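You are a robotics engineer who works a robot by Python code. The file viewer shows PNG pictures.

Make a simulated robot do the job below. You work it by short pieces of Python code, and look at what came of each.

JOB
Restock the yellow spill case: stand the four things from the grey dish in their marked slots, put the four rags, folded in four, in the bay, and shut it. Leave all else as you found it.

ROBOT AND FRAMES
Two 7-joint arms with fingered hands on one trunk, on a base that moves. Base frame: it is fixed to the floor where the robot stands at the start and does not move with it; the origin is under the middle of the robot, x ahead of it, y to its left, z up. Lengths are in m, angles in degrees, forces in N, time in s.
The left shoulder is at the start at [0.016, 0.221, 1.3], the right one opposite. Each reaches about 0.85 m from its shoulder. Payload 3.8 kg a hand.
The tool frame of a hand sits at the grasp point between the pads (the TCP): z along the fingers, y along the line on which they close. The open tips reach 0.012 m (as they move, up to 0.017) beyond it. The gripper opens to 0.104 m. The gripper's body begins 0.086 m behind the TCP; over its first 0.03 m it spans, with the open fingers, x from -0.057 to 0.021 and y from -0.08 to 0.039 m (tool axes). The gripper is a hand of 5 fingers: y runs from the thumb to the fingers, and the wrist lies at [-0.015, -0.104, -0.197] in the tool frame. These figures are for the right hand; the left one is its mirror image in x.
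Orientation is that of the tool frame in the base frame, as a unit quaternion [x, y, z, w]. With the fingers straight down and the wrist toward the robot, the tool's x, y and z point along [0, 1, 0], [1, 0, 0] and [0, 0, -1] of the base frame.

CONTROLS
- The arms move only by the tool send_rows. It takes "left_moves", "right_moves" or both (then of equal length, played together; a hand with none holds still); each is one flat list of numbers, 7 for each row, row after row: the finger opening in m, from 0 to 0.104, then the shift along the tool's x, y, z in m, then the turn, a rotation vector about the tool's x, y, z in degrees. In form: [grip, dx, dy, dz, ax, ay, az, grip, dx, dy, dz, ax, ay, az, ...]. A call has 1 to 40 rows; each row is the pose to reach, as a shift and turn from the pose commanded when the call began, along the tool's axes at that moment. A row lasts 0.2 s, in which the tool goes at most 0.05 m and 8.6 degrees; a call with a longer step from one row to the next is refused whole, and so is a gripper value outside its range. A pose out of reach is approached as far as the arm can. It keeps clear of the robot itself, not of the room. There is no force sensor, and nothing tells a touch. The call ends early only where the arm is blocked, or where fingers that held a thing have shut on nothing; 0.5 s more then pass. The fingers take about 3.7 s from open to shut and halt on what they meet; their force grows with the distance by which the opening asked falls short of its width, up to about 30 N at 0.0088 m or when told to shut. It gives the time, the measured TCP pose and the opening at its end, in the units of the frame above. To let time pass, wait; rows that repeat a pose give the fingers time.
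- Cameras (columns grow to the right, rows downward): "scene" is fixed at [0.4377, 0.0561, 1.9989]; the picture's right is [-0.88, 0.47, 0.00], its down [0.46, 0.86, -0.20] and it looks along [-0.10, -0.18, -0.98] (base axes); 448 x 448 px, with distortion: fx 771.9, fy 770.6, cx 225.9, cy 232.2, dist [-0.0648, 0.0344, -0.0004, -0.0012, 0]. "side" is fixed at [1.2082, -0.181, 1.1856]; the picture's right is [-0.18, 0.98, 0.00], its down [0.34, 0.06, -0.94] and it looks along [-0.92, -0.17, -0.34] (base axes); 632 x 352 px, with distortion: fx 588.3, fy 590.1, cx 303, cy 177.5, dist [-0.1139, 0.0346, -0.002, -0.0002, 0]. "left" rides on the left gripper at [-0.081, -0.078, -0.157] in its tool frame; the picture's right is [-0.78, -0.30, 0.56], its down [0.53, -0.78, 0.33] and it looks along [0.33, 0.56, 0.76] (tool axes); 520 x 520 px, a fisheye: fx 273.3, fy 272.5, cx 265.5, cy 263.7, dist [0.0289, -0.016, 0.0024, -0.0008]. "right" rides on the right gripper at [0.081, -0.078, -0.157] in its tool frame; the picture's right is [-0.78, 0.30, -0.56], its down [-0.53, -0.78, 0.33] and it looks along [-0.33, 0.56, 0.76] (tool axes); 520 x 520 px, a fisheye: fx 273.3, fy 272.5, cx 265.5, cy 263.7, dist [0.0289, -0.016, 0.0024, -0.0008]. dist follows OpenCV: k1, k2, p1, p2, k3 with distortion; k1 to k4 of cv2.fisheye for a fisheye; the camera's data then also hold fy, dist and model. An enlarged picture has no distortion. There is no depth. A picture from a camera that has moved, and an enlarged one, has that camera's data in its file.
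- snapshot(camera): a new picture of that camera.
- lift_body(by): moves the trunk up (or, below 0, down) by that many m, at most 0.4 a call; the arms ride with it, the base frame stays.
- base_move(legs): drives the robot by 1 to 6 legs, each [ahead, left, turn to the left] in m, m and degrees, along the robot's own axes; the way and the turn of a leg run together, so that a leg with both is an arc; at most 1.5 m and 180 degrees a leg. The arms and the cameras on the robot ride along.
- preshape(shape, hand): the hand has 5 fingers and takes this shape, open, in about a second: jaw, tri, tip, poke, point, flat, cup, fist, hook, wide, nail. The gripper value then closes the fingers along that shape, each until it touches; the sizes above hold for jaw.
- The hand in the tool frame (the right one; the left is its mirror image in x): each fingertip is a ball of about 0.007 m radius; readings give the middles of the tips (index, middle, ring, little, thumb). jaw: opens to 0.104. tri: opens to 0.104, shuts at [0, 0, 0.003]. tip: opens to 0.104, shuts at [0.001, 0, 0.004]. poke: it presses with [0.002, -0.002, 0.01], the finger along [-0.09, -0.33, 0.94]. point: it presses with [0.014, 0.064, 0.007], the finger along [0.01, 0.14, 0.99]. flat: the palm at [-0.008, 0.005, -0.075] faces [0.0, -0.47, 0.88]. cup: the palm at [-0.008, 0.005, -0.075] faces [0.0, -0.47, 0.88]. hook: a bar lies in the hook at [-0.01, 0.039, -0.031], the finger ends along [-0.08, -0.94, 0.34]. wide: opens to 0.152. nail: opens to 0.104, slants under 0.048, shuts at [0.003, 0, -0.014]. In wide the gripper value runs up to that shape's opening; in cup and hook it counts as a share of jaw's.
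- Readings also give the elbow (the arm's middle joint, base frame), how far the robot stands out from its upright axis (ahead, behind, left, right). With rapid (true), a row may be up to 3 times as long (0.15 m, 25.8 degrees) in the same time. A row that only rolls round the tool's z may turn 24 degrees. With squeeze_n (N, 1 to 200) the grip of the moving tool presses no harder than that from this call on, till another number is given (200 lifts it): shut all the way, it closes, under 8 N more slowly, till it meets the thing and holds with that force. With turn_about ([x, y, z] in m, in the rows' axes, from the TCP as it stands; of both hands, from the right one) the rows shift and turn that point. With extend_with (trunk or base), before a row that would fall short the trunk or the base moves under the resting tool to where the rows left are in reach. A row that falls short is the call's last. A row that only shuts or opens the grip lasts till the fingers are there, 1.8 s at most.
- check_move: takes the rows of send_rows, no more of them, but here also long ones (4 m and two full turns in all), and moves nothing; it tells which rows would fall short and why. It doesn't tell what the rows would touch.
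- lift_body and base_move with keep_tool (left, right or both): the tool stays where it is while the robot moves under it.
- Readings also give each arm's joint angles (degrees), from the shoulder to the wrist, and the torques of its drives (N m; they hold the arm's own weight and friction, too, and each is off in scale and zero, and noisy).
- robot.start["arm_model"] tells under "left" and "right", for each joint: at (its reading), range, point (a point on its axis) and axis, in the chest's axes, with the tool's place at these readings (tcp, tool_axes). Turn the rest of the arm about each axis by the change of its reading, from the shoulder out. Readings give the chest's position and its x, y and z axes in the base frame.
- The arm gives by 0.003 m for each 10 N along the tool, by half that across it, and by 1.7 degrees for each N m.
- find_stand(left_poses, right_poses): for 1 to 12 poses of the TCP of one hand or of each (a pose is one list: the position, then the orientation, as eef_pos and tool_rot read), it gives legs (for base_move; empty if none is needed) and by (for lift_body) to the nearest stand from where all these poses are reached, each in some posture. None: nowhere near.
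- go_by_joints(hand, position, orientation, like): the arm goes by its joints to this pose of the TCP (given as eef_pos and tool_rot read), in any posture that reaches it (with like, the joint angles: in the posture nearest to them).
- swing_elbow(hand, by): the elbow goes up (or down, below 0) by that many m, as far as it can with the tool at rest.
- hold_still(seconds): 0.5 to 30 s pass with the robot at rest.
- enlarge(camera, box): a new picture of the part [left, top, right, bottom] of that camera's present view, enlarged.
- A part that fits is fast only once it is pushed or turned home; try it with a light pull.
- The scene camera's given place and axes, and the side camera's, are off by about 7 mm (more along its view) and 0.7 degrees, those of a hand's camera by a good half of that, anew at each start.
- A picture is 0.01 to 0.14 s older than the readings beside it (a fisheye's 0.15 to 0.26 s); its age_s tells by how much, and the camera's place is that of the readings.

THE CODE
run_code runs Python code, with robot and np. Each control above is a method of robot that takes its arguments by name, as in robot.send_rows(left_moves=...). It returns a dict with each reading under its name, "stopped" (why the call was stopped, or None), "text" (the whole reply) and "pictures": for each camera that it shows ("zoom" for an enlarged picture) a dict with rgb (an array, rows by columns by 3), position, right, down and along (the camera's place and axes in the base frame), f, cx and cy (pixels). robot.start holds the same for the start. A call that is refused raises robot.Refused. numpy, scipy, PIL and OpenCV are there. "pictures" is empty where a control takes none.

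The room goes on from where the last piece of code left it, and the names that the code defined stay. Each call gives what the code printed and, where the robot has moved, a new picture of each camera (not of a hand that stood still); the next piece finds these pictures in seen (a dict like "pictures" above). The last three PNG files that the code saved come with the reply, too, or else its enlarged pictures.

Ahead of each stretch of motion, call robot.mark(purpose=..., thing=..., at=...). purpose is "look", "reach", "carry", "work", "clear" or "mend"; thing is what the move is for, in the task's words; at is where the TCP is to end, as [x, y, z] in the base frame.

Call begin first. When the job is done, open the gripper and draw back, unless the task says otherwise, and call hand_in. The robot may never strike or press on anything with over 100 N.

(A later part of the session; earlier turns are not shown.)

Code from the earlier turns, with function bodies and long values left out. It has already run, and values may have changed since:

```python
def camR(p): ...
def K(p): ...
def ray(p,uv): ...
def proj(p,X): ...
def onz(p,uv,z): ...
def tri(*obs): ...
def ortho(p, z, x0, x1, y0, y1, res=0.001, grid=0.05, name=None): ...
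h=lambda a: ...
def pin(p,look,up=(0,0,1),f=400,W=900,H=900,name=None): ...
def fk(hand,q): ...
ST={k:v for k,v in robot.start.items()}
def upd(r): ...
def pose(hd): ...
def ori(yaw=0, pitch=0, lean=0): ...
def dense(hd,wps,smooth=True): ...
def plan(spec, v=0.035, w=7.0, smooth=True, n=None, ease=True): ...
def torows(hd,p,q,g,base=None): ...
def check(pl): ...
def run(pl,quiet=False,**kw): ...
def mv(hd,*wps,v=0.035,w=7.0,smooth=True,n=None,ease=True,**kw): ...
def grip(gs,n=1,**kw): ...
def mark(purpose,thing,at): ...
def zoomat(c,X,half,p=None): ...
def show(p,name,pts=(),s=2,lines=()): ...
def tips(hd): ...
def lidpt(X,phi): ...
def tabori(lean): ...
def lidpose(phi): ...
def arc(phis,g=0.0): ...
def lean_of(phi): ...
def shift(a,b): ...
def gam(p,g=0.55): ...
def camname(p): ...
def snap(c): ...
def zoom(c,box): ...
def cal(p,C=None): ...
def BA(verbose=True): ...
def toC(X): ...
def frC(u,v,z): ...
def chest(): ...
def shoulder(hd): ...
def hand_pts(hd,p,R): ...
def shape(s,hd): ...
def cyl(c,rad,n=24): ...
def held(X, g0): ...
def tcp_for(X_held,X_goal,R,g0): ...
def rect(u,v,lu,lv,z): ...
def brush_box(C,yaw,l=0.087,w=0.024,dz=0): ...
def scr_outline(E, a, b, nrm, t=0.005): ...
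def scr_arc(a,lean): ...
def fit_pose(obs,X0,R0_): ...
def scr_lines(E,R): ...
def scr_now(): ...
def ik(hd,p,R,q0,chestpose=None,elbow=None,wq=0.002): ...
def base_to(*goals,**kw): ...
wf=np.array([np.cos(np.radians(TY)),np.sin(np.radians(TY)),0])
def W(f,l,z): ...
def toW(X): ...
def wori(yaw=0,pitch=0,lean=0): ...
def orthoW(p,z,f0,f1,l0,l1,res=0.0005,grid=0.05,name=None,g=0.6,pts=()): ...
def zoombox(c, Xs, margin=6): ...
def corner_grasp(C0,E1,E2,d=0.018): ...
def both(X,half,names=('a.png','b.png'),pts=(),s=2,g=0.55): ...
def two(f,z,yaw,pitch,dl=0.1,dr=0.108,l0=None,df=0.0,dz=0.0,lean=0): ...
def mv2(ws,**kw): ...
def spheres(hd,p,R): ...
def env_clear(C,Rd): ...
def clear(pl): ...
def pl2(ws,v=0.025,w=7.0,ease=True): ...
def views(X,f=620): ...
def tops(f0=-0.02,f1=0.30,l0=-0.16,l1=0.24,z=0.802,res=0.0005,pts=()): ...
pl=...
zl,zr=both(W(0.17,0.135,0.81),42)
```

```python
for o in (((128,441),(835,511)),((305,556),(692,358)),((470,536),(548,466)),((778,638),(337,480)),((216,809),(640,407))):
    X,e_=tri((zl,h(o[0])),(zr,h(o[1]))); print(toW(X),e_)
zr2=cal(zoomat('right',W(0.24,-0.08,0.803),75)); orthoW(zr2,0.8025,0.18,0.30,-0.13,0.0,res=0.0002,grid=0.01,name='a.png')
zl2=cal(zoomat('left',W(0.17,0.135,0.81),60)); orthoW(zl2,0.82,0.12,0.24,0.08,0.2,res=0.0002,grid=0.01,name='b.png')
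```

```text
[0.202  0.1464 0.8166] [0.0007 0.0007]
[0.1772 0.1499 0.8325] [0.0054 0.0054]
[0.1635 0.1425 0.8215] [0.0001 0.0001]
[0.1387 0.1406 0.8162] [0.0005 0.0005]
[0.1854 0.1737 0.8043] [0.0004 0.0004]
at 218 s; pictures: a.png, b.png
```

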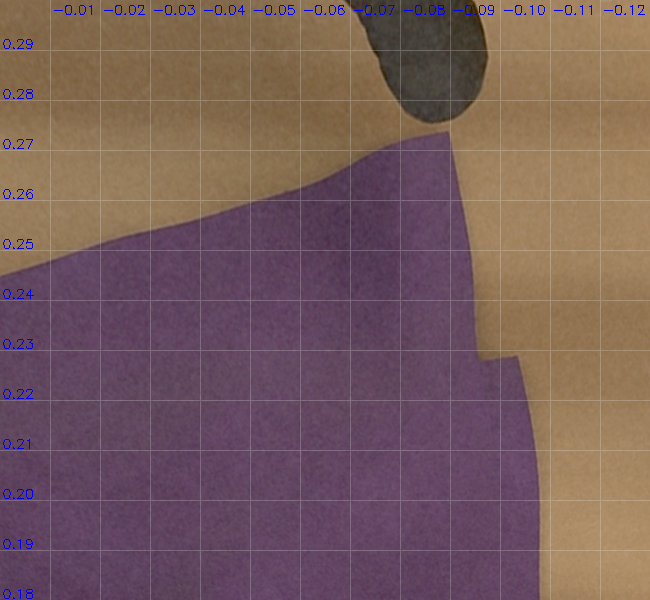

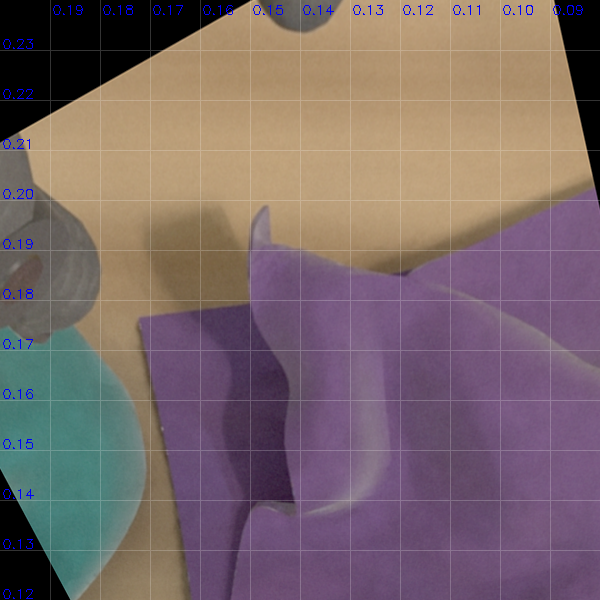

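```python
gL=W(0.194,0.147,0.826); gR=W(0.2444,-0.0713,0.8128)
mark('mend','purple rag',gL)
pl=plan({'left':[(gL+[0,0,0.035],wori(-80),0.028),(gL,None,0.026)],'right':[(gR+[0,0,0.03],wori(57),0.034),(gR,None,0.033)]},v=[0.025,0.009]); clear(pl); r=run(pl)
print(ST['left_fingertips'][0],ST['left_fingertips'][4],ST['right_fingertips'][0],ST['right_fingertips'][4])
zl=cal(zoomat('left',gL,45)); zr=cal(zoomat('right',gR,55)); zx=cal(zoomat('right',gL,35))
show(gam(zl),'a.png',s=1); show(gam(zr),'b.png',s=1); show(gam(zx),'c.png',s=1)
```

```text
clear {'lid': 0.042, 'shelf': 0.196, 'wall': 0.338, 'case': 0.064, 'hands': 0.127}
left rows 11 at [ 1.0103 -0.0003  0.8257] err mm [ 0.7  0.7 -0.3] deg 0.2 grip 0.0252 elbow [1.2219, 0.302, 1.0782] q [41.4, 27.3, -41.8, 62.9, 78.4, -68.4, -69.9]
right rows 11 at [ 0.7885 -0.0351  0.8145] err mm [0.3 0.2 1.7] deg 0.5 grip 0.0342 elbow [0.5721, 0.3031, 1.1139] q [55.8, 23.3, -71.4, 56.7, 82.4, -42.2, -36.2]
[0.0001, 0.0207, 0.0043] [-0.0001, -0.0216, 0.0025] [-0.0005, 0.0242, 0.0035] [-0.0006, -0.0251, 0.0029]
at 221 s; pictures: scene, right, left, side, a.png, b.png, c.png
```

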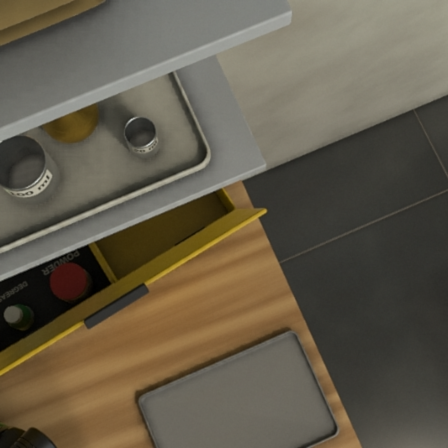

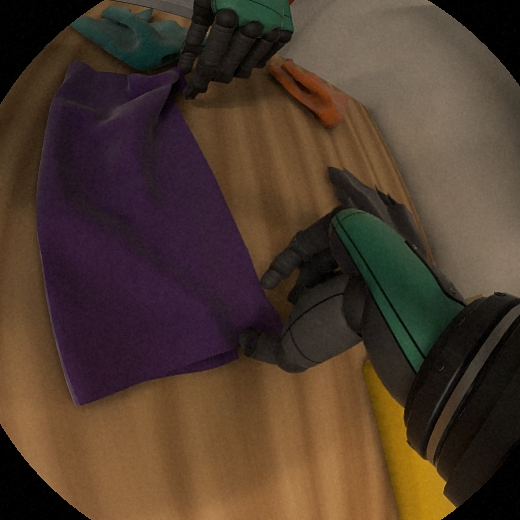

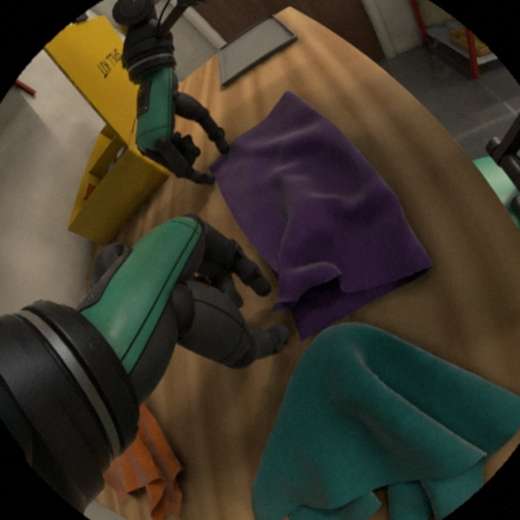

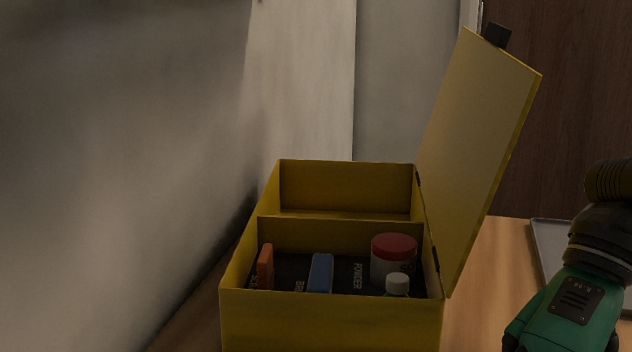

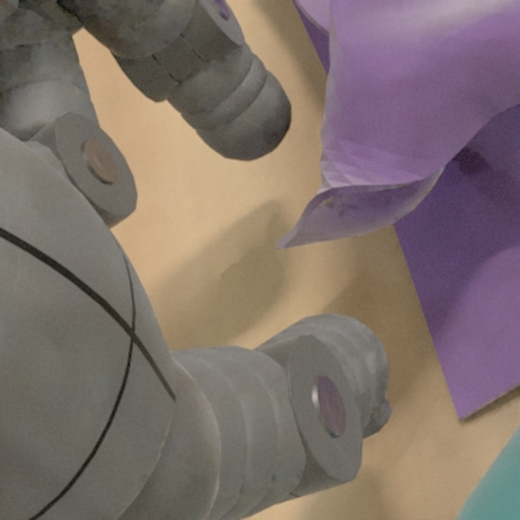

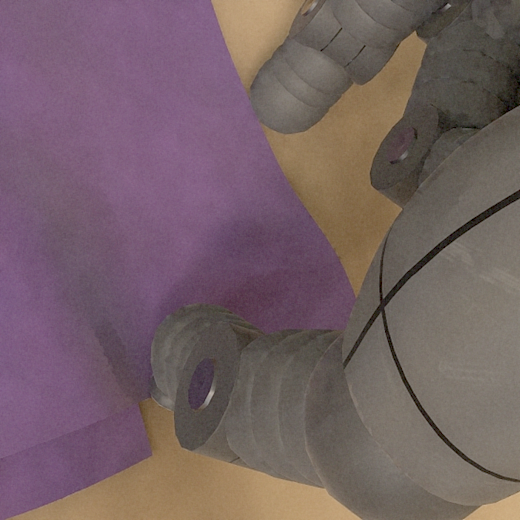

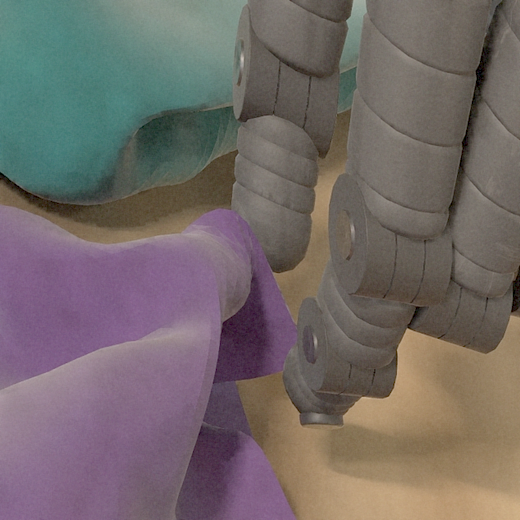

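```python
gL=W(0.1895,0.146,0.826); gR=W(0.238,-0.071,0.8132)
pl=plan({'left':[(gL+wf*0.002,),(gL,)],'right':[(gR+[0,0,0.009]+wf*0.002,None,0.032),(gR,)]},v=0.006); r=run(pl)
zr=cal(zoomat('right',gR,55)); show(gam(zr),'a.png',s=1)
r=grip({'left':0.0,'right':0.0},squeeze_n=5); print(ST['left_fingertips'][0],ST['left_fingertips'][4],ST['right_fingertips'][0],ST['right_fingertips'][4])
zl=cal(zoomat('left',gL,45)); zr=cal(zoomat('right',gR,55))
show(gam(zl),'b.png',s=1); show(gam(zr),'c.png',s=1)
```

```text
STOPPED: stopped in row 4 (right hand): the held thing left the tool; the commanded pose is now the measured one
left rows 4 at [1.0085 0.003  0.8263] err mm [-0.4 -0.6  0.3] deg 0.1 grip 0.0252 elbow [1.2239, 0.3048, 1.0759] q [40.7, 27.8, -41.8, 64.5, 78.1, -68.3, -68.9]
right rows 4 at [ 0.7902 -0.0299  0.8154] err mm [ 1.3 -1.   2.2] deg 0.0 grip 0.0331 elbow [0.5669, 0.306, 1.1131] q [55.4, 24.4, -71.6, 59.2, 81.2, -42.1, -34.3]
{'left': 0.0, 'right': 0.0}
[-0.0023, 0.0054, 0.0036] [-0.0006, -0.0092, 0.0034] [0.0025, 0.0044, 0.004] [-0.0005, -0.0079, 0.0037]
at 226 s; pictures: scene, right, left, side, a.png, b.png, c.png
```

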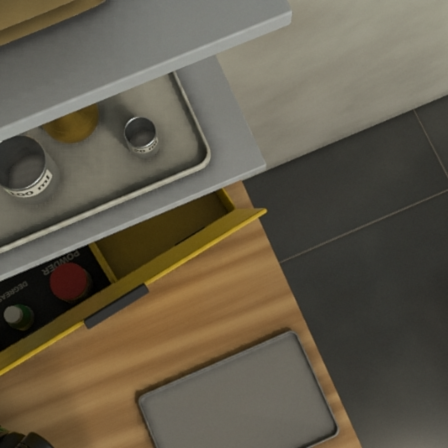

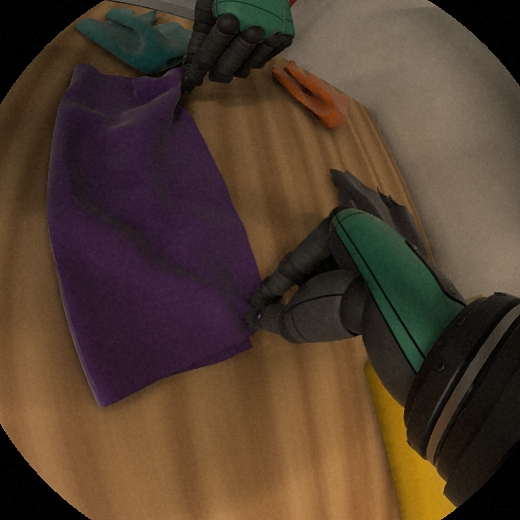

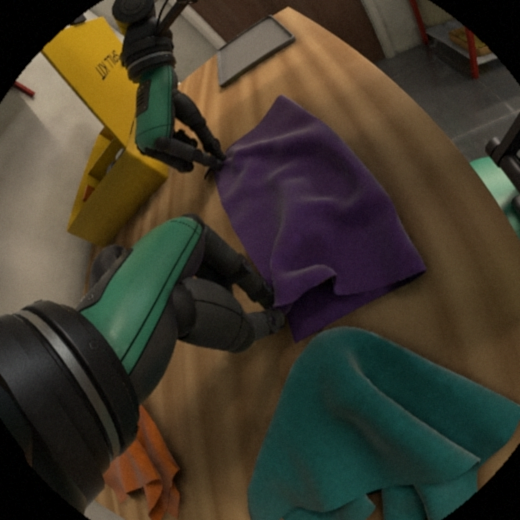

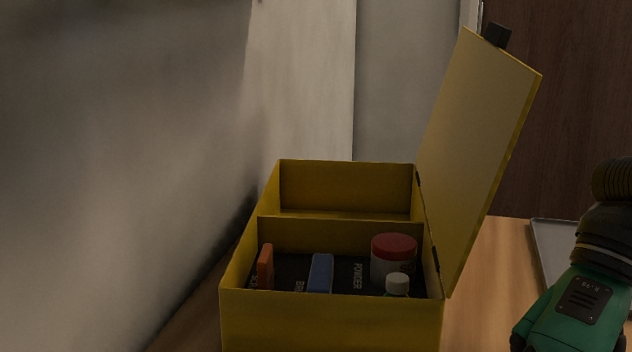

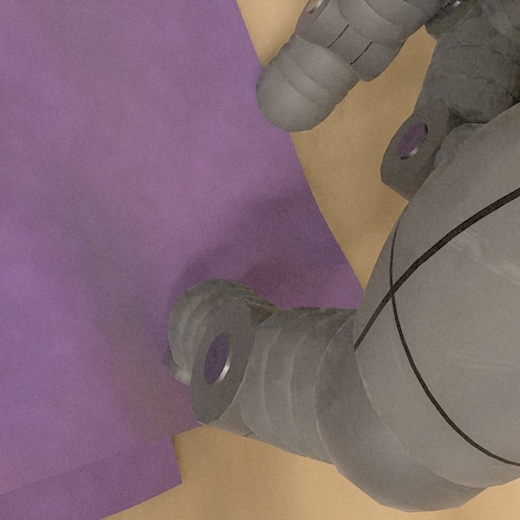

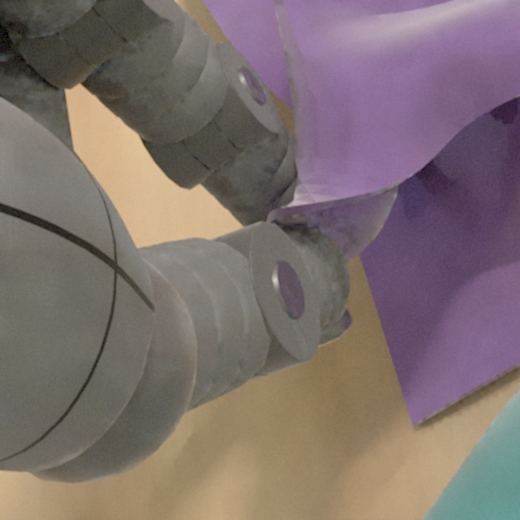

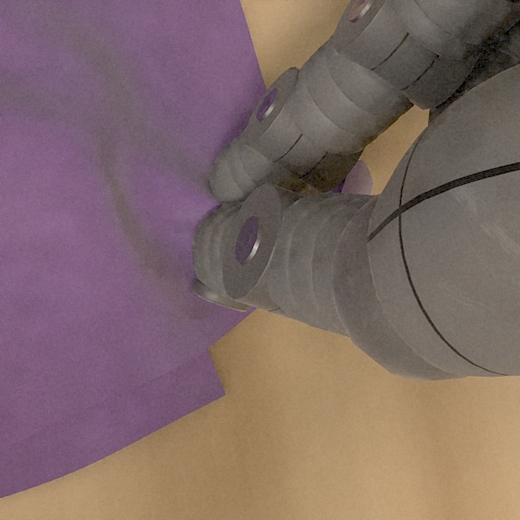

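```python
zx=cal(zoomat('left',gR,25)); show(gam(zx,0.45),'a.png',s=1)
pl=plan({'left':[(gL+[0,0,0.02],)],'right':[(gR+[0,0,0.028],)]},v=0.01); r=run(pl)
zx=cal(zoomat('left',gR+[0,0,0.01],30)); zr=cal(zoomat('right',gR,65))
show(gam(zx,0.45),'b.png',s=1); show(gam(zr),'c.png',s=1)
```

```text
left rows 4 at [1.0094 0.0028 0.8459] err mm [ 0.5 -0.8 -0.1] deg 0.0 grip 0.0 elbow [1.2308, 0.3052, 1.0801] q [41.1, 29.2, -41.3, 67.8, 78.1, -70.0, -66.4]
right rows 4 at [ 0.7887 -0.0291  0.8394] err mm [-0.2 -0.2 -1.8] deg 0.2 grip 0.0 elbow [0.554, 0.3081, 1.1211] q [56.7, 27.0, -71.4, 64.2, 79.8, -44.1, -30.6]
at 232 s; pictures: scene, right, left, side, a.png, b.png, c.png
```

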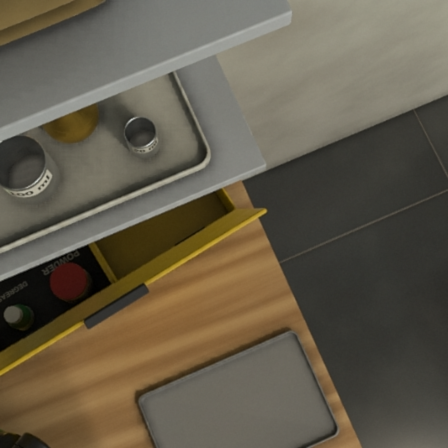

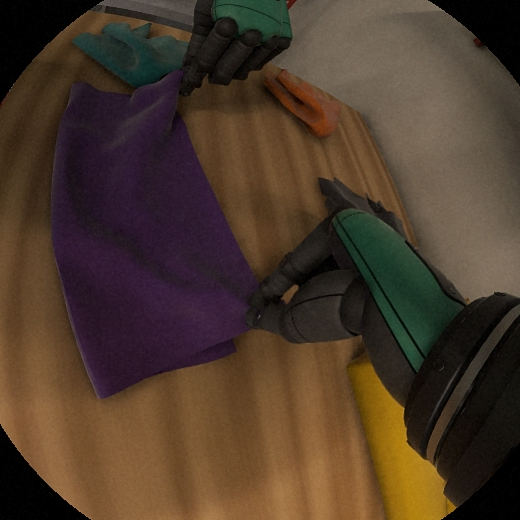

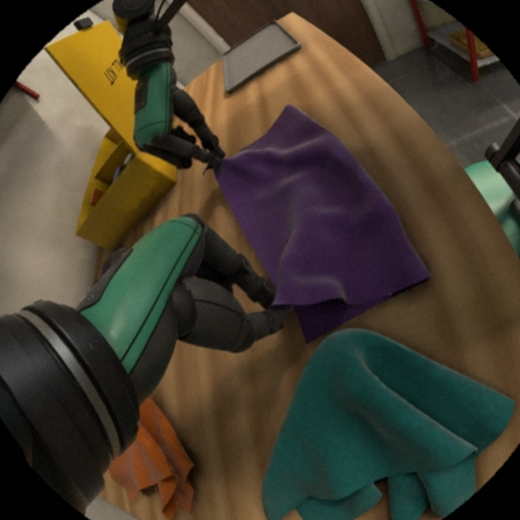

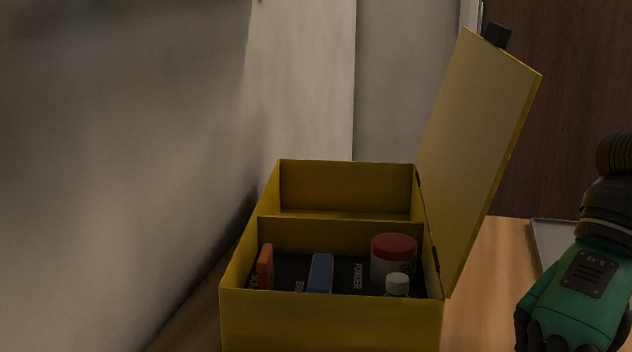

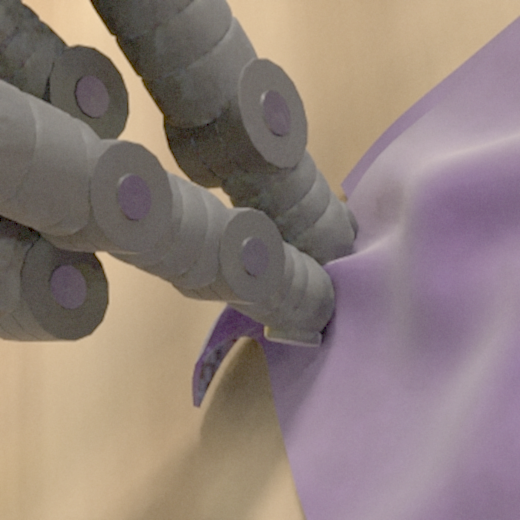

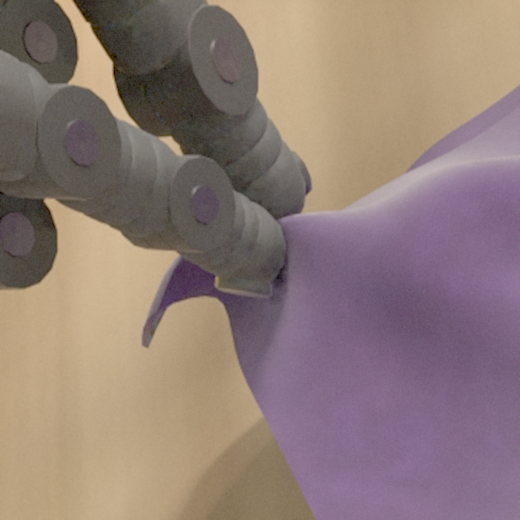

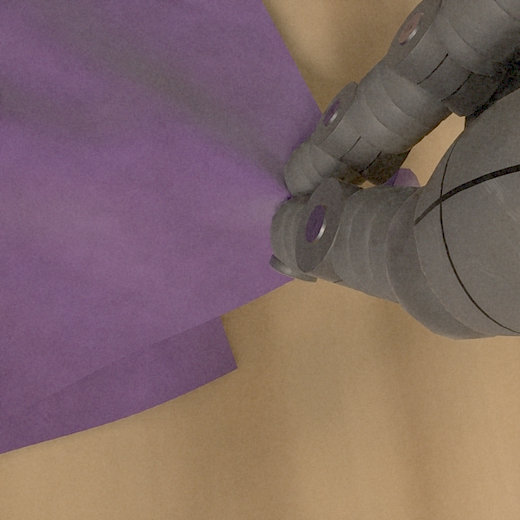

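```python
mark('mend','purple rag',W(0.06,0.04,0.92))
pl=plan({'left':[(W(0.135,0.16,0.905),wori(-70)),(W(0.04,0.162,0.93),wori(-55))],'right':[(W(0.18,-0.08,0.895),wori(52)),(W(0.08,-0.084,0.908),wori(45))]},v=0.02); clear(pl); r=run(pl)
sl,sr=tops(); zx=cal(zoomat('right',pose('left')[0],32)); show(gam(zx,0.45),'c.png')
```

```text
clear {'lid': 0.05, 'shelf': 0.204, 'wall': 0.348, 'case': 0.071, 'hands': 0.128}
left rows 11 at [1.0362 0.1519 0.9295] err mm [ 0.4  0.4 -0.5] deg 0.2 grip 0.0 elbow [1.3619, 0.4301, 1.122] q [11.3, 60.6, -28.4, 125.5, 64.5, -57.5, -13.3]
right rows 11 at [0.7886 0.1291 0.9082] err mm [ 1.1 -0.5  0.2] deg 0.4 grip 0.0 elbow [0.4471, 0.396, 1.146] q [48.7, 54.3, -72.2, 118.4, 47.1, -50.0, 21.5]
at 237 s; pictures: scene, right, left, side, a.png, b.png, c.png
```

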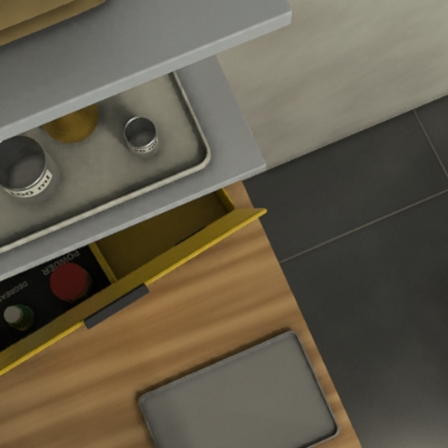

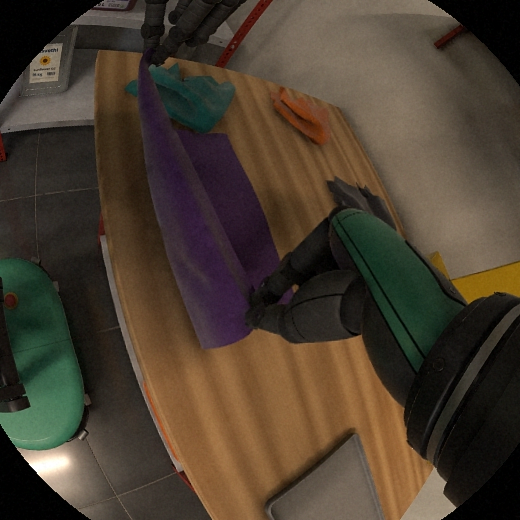

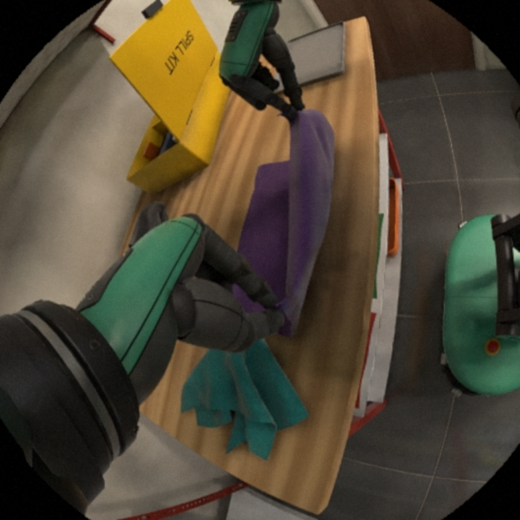

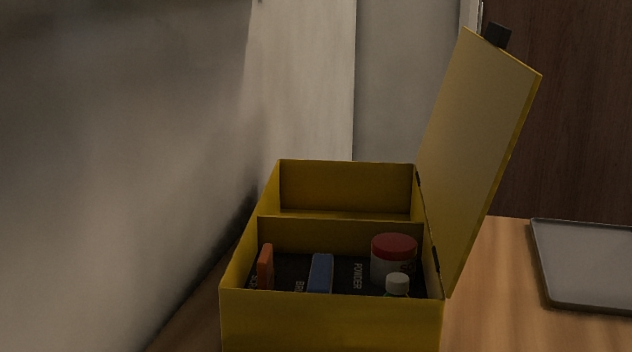

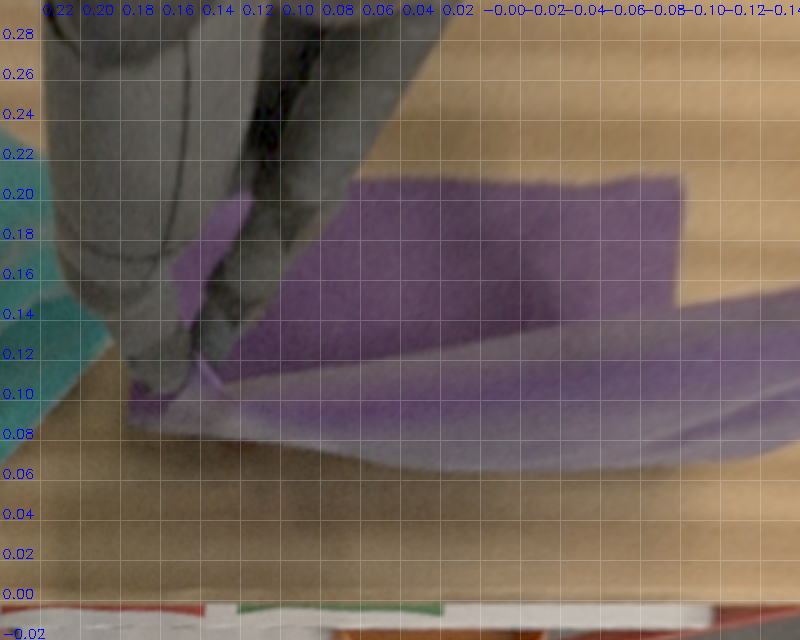

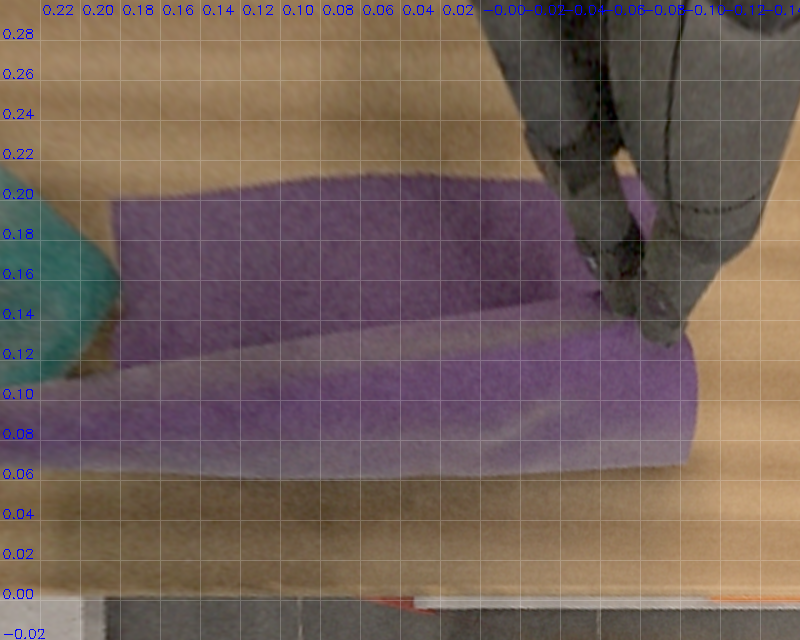

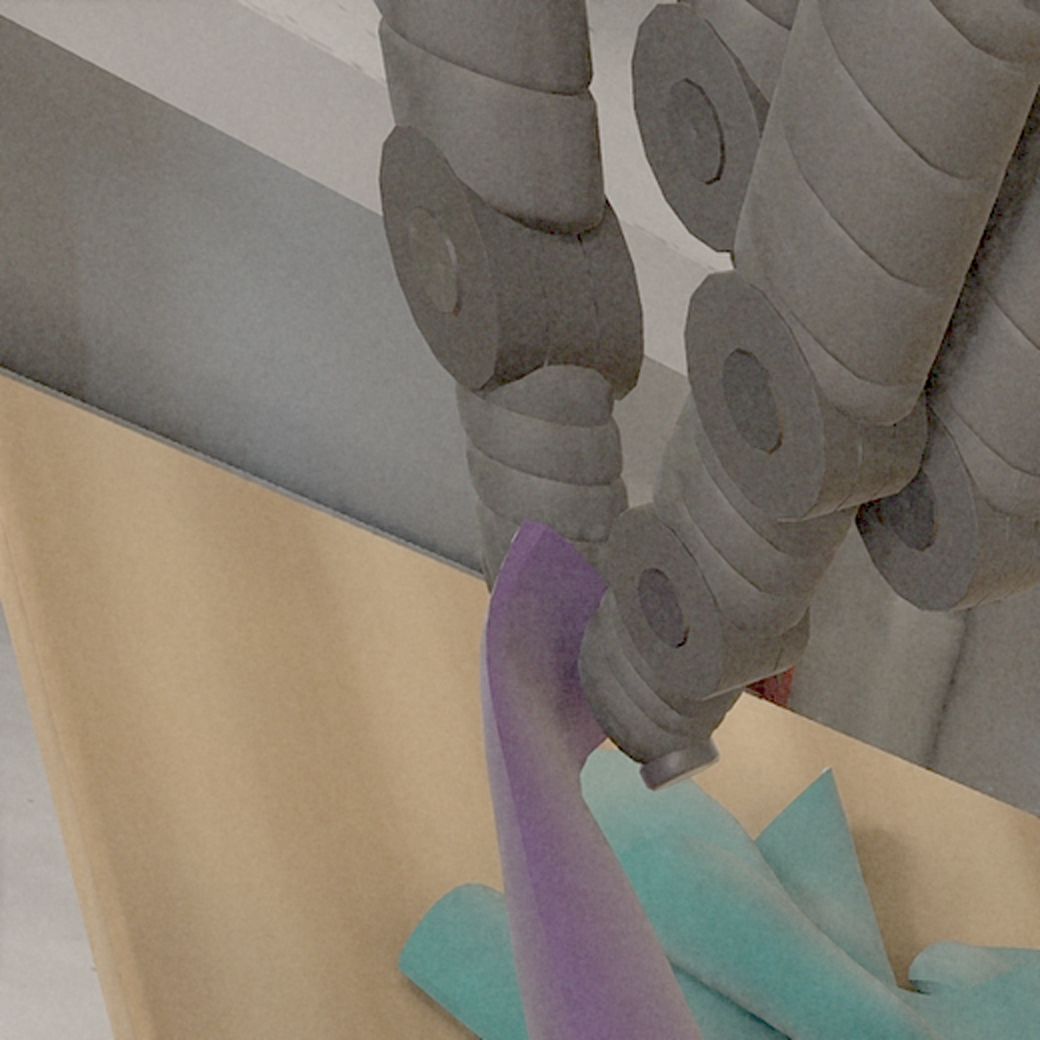

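```python
mark('work','purple rag',W(0.19,0.04,0.828))
pl=plan({'left':[(W(0.11,0.166,0.918),wori(-52)),(W(0.17,0.168,0.868),wori(-48)),(W(0.192,0.168,0.83),wori(-45))],'right':[(W(0.125,-0.08,0.895),wori(45)),(W(0.168,-0.077,0.86)),(W(0.187,-0.076,0.826),)]} if False else
 {'left':[(W(0.11,0.166,0.918),wori(-52)),(W(0.17,0.168,0.868),wori(-48)),(W(0.192,0.168,0.83),wori(-45))],'right':[(W(0.125,-0.08,0.895),wori(45)),(W(0.168,-0.077,0.86),),(W(0.187,-0.076,0.826),)]},v=0.02); r=run(pl)
sl,sr=tops(z=0.806)
```

```text
left rows 11 at [ 1.031  -0.0006  0.8302] err mm [ 0.3 -0.1  0.2] deg 0.2 grip 0.0 elbow [1.262, 0.352, 1.0609] q [29.4, 35.2, -37.9, 83.2, 57.9, -53.4, -24.7]
right rows 11 at [0.7863 0.0233 0.8246] err mm [-1.4  1.  -1.4] deg 0.4 grip 0.0 elbow [0.514, 0.3409, 1.1149] q [51.8, 36.5, -75.2, 83.4, 57.5, -39.8, 2.9]
at 241 s; pictures: scene, right, left, side, a.png, b.png
```

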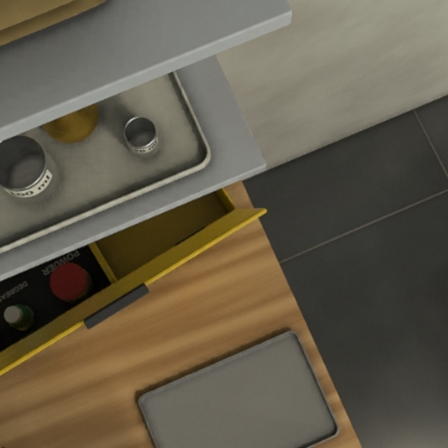

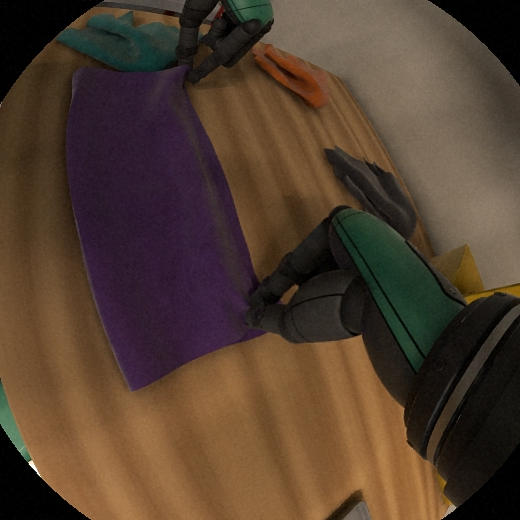

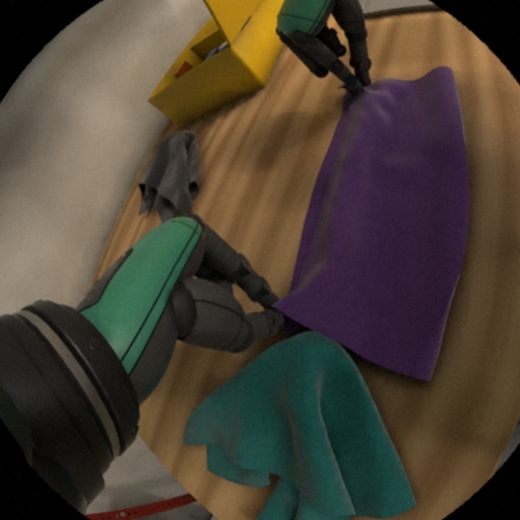

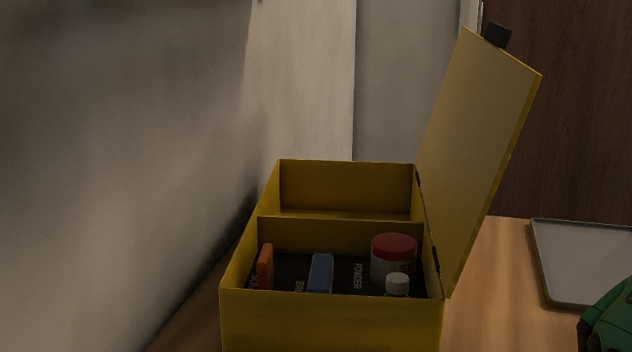

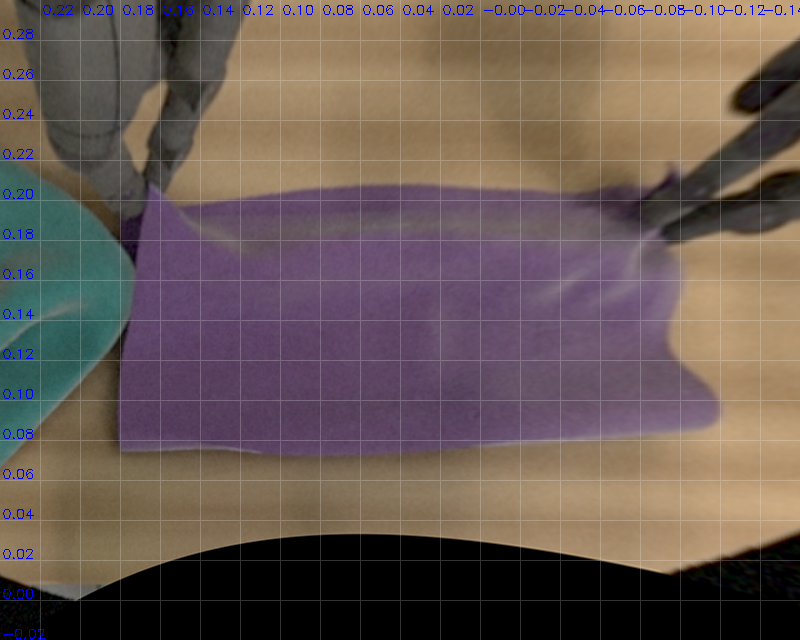

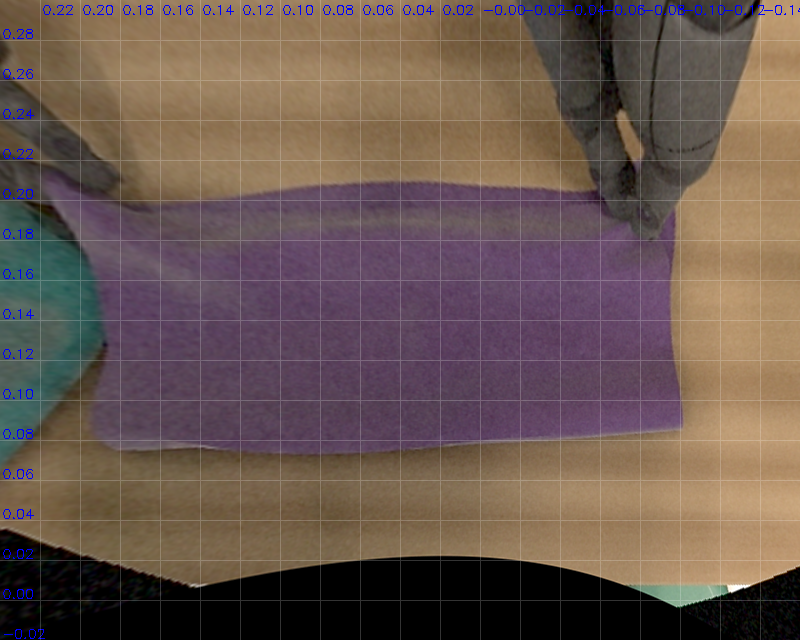

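```python
mark('clear','purple rag',W(0.17,0.04,0.89))
r=grip({'left':0.026,'right':0.03},n=3)
pl=plan({'left':[(W(0.196,0.172,0.85),),(W(0.17,0.17,0.895),wori(-50),0.035)],'right':[(W(0.186,-0.077,0.85),),(W(0.16,-0.09,0.895),wori(50),0.035)]},v=0.016); r=run(pl)
sl,sr=tops(z=0.806); zx=cal(zoomat('right',W(0.19,0.16,0.81),30)); show(gam(zx,0.45),'c.png')
```

```text
{'left': 0.0236, 'right': 0.0296}
left rows 6 at [1.0347 0.0211 0.8948] err mm [ 0.4 -0.2 -0.2] deg 0.3 grip 0.0314 elbow [1.291, 0.358, 1.079] q [29.5, 41.6, -35.1, 95.1, 63.1, -61.0, -24.2]
right rows 6 at [0.7754 0.0501 0.8952] err mm [-0.3 -0.2  0.2] deg 0.3 grip 0.033 elbow [0.4749, 0.3579, 1.1433] q [54.5, 45.9, -72.4, 98.2, 63.3, -46.3, -0.1]
at 245 s; pictures: scene, right, left, side, a.png, b.png, c.png
```

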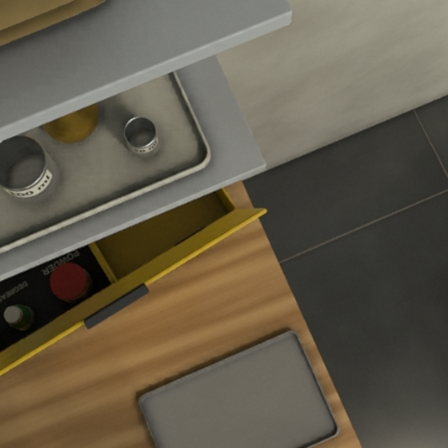

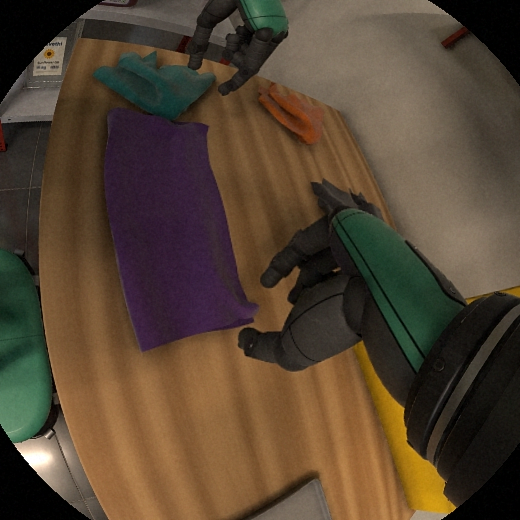

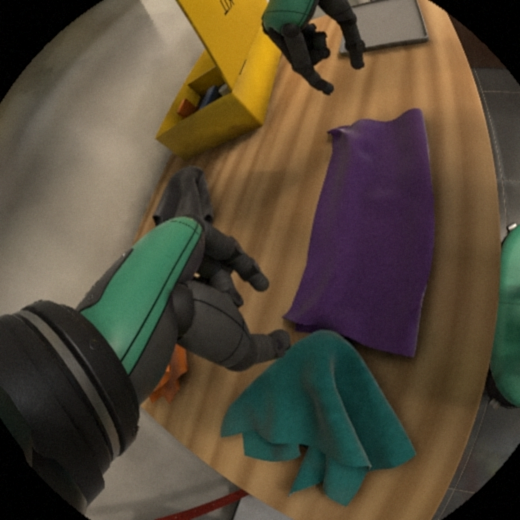

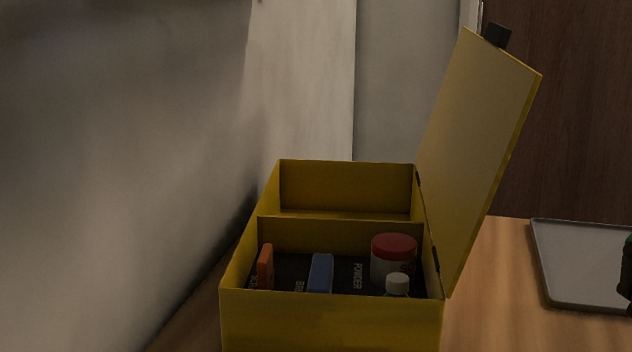

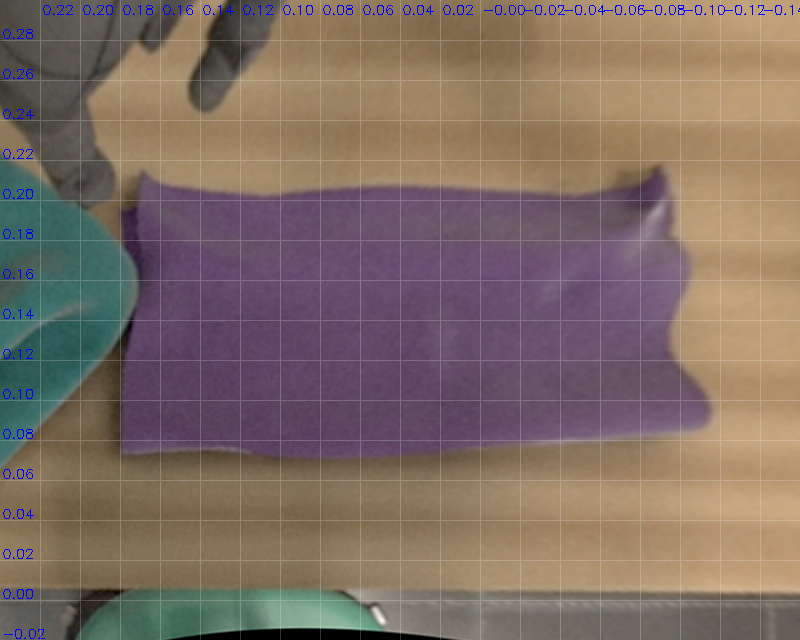

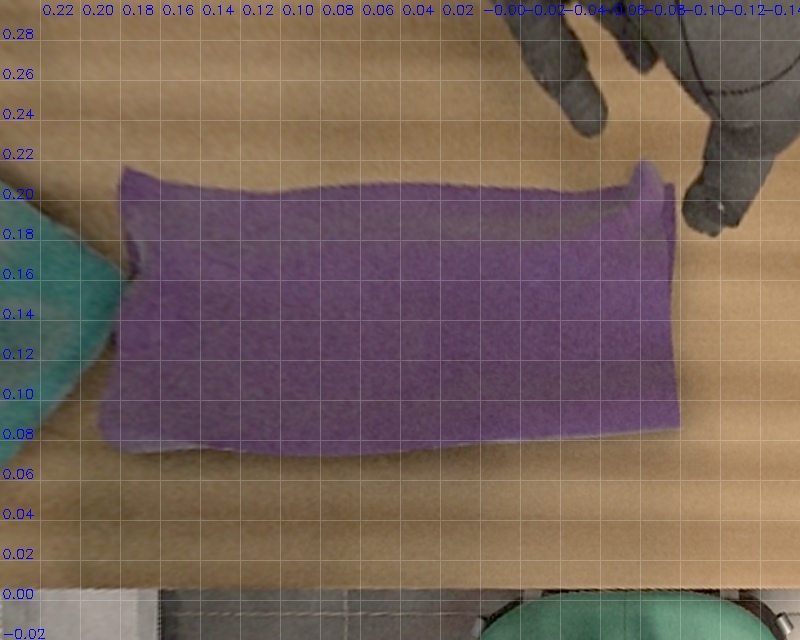

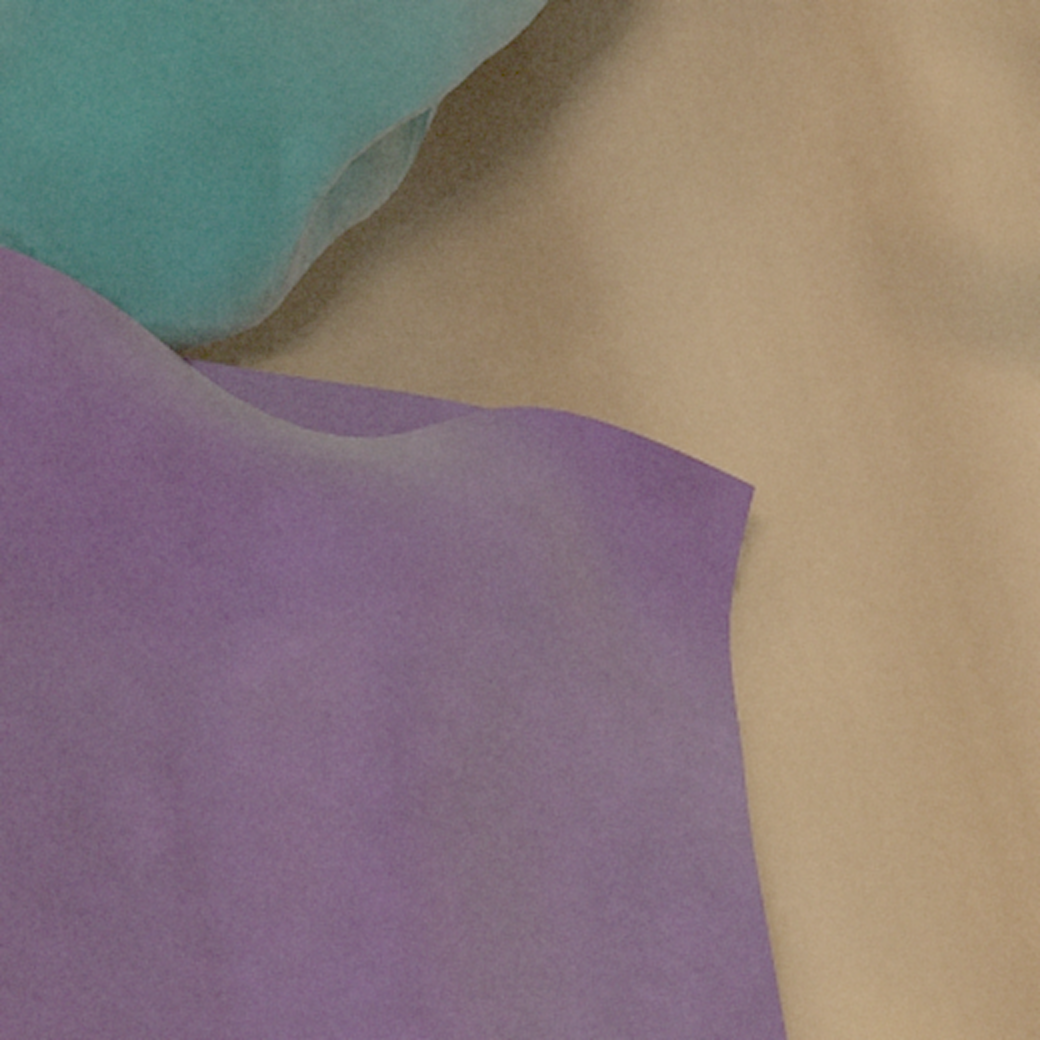

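```python
import inspect
sl,sr,ss=cal(snap('left')),cal(snap('right')),cal(snap('scene'))
orthoW(sl,0.803,-0.03,0.66,-0.3,0.42,res=0.0008,name='a.png')
orthoW(sr,0.803,-0.03,0.66,-0.3,0.42,res=0.0008,name='b.png')
show(gam(ss),'c.png',s=2)
```

```text
at 245 s; pictures: a.png, b.png, c.png
```

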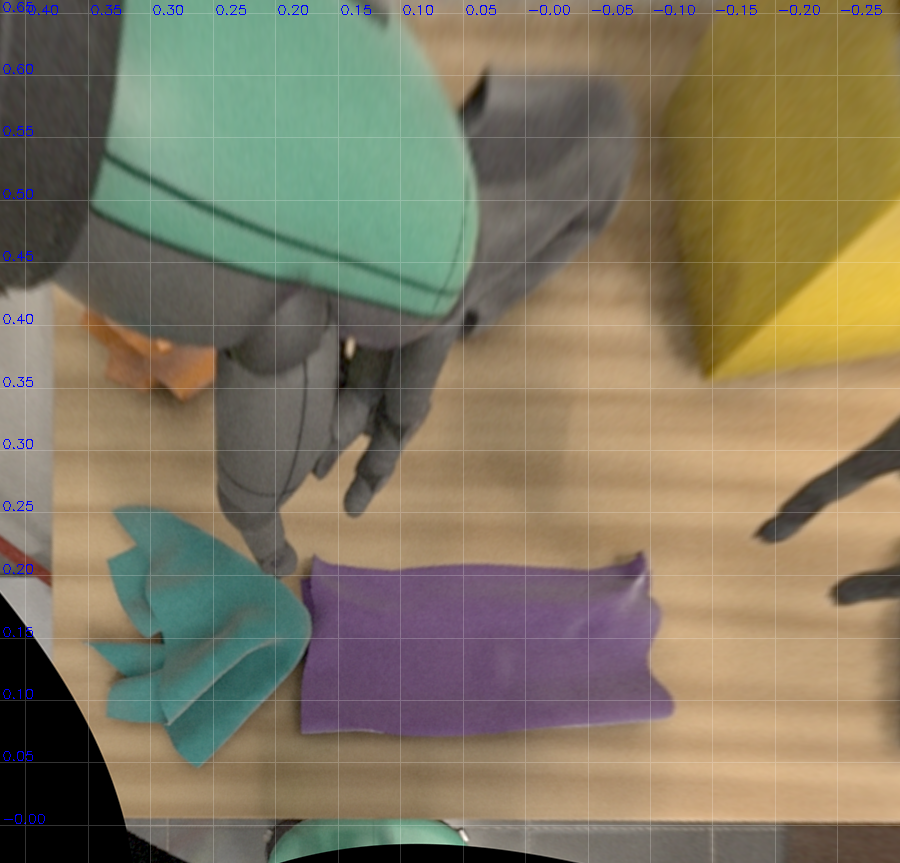

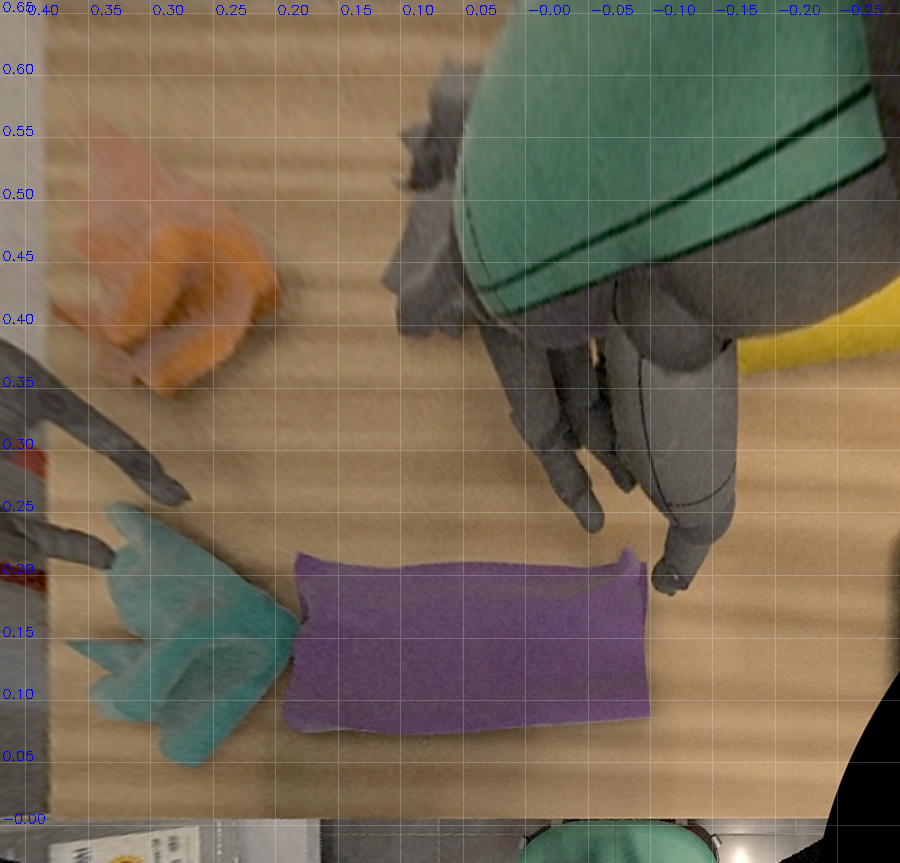

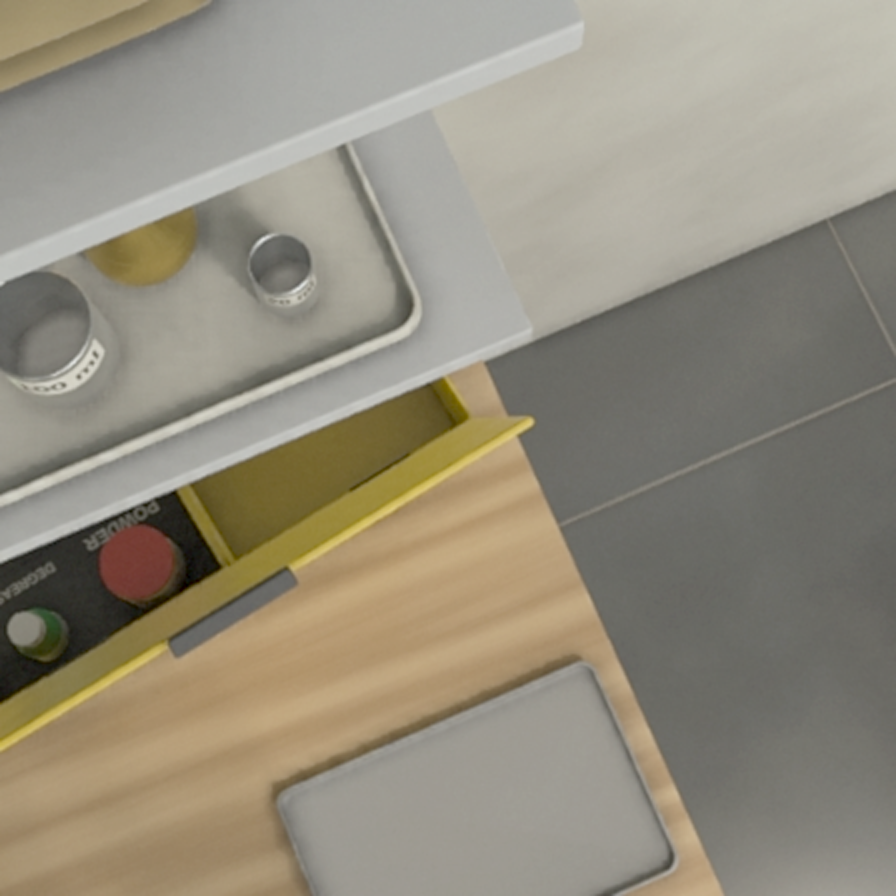

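```python
zl,zr=cal(zoomat('left',W(0.14,0.04,0.805),130)),cal(zoomat('right',W(0.14,0.04,0.805),130))
orthoW(zl,0.804,0.04,0.26,-0.15,0.23,res=0.0004,grid=0.02,name='a.png')
orthoW(zr,0.804,0.04,0.26,-0.15,0.23,res=0.0004,grid=0.02,name='b.png')
print(toW(zl['position']),toW(zr['position']))
print(robot.start['stands out'] if 'stands out' in robot.start else robot.start.keys())
```

```text
[0.0544 0.1822 1.0561] [ 0.0455 -0.1028  1.0521]
[0.62, 0.32, 0.29, 0.4]
at 245 s; pictures: a.png, b.png
```

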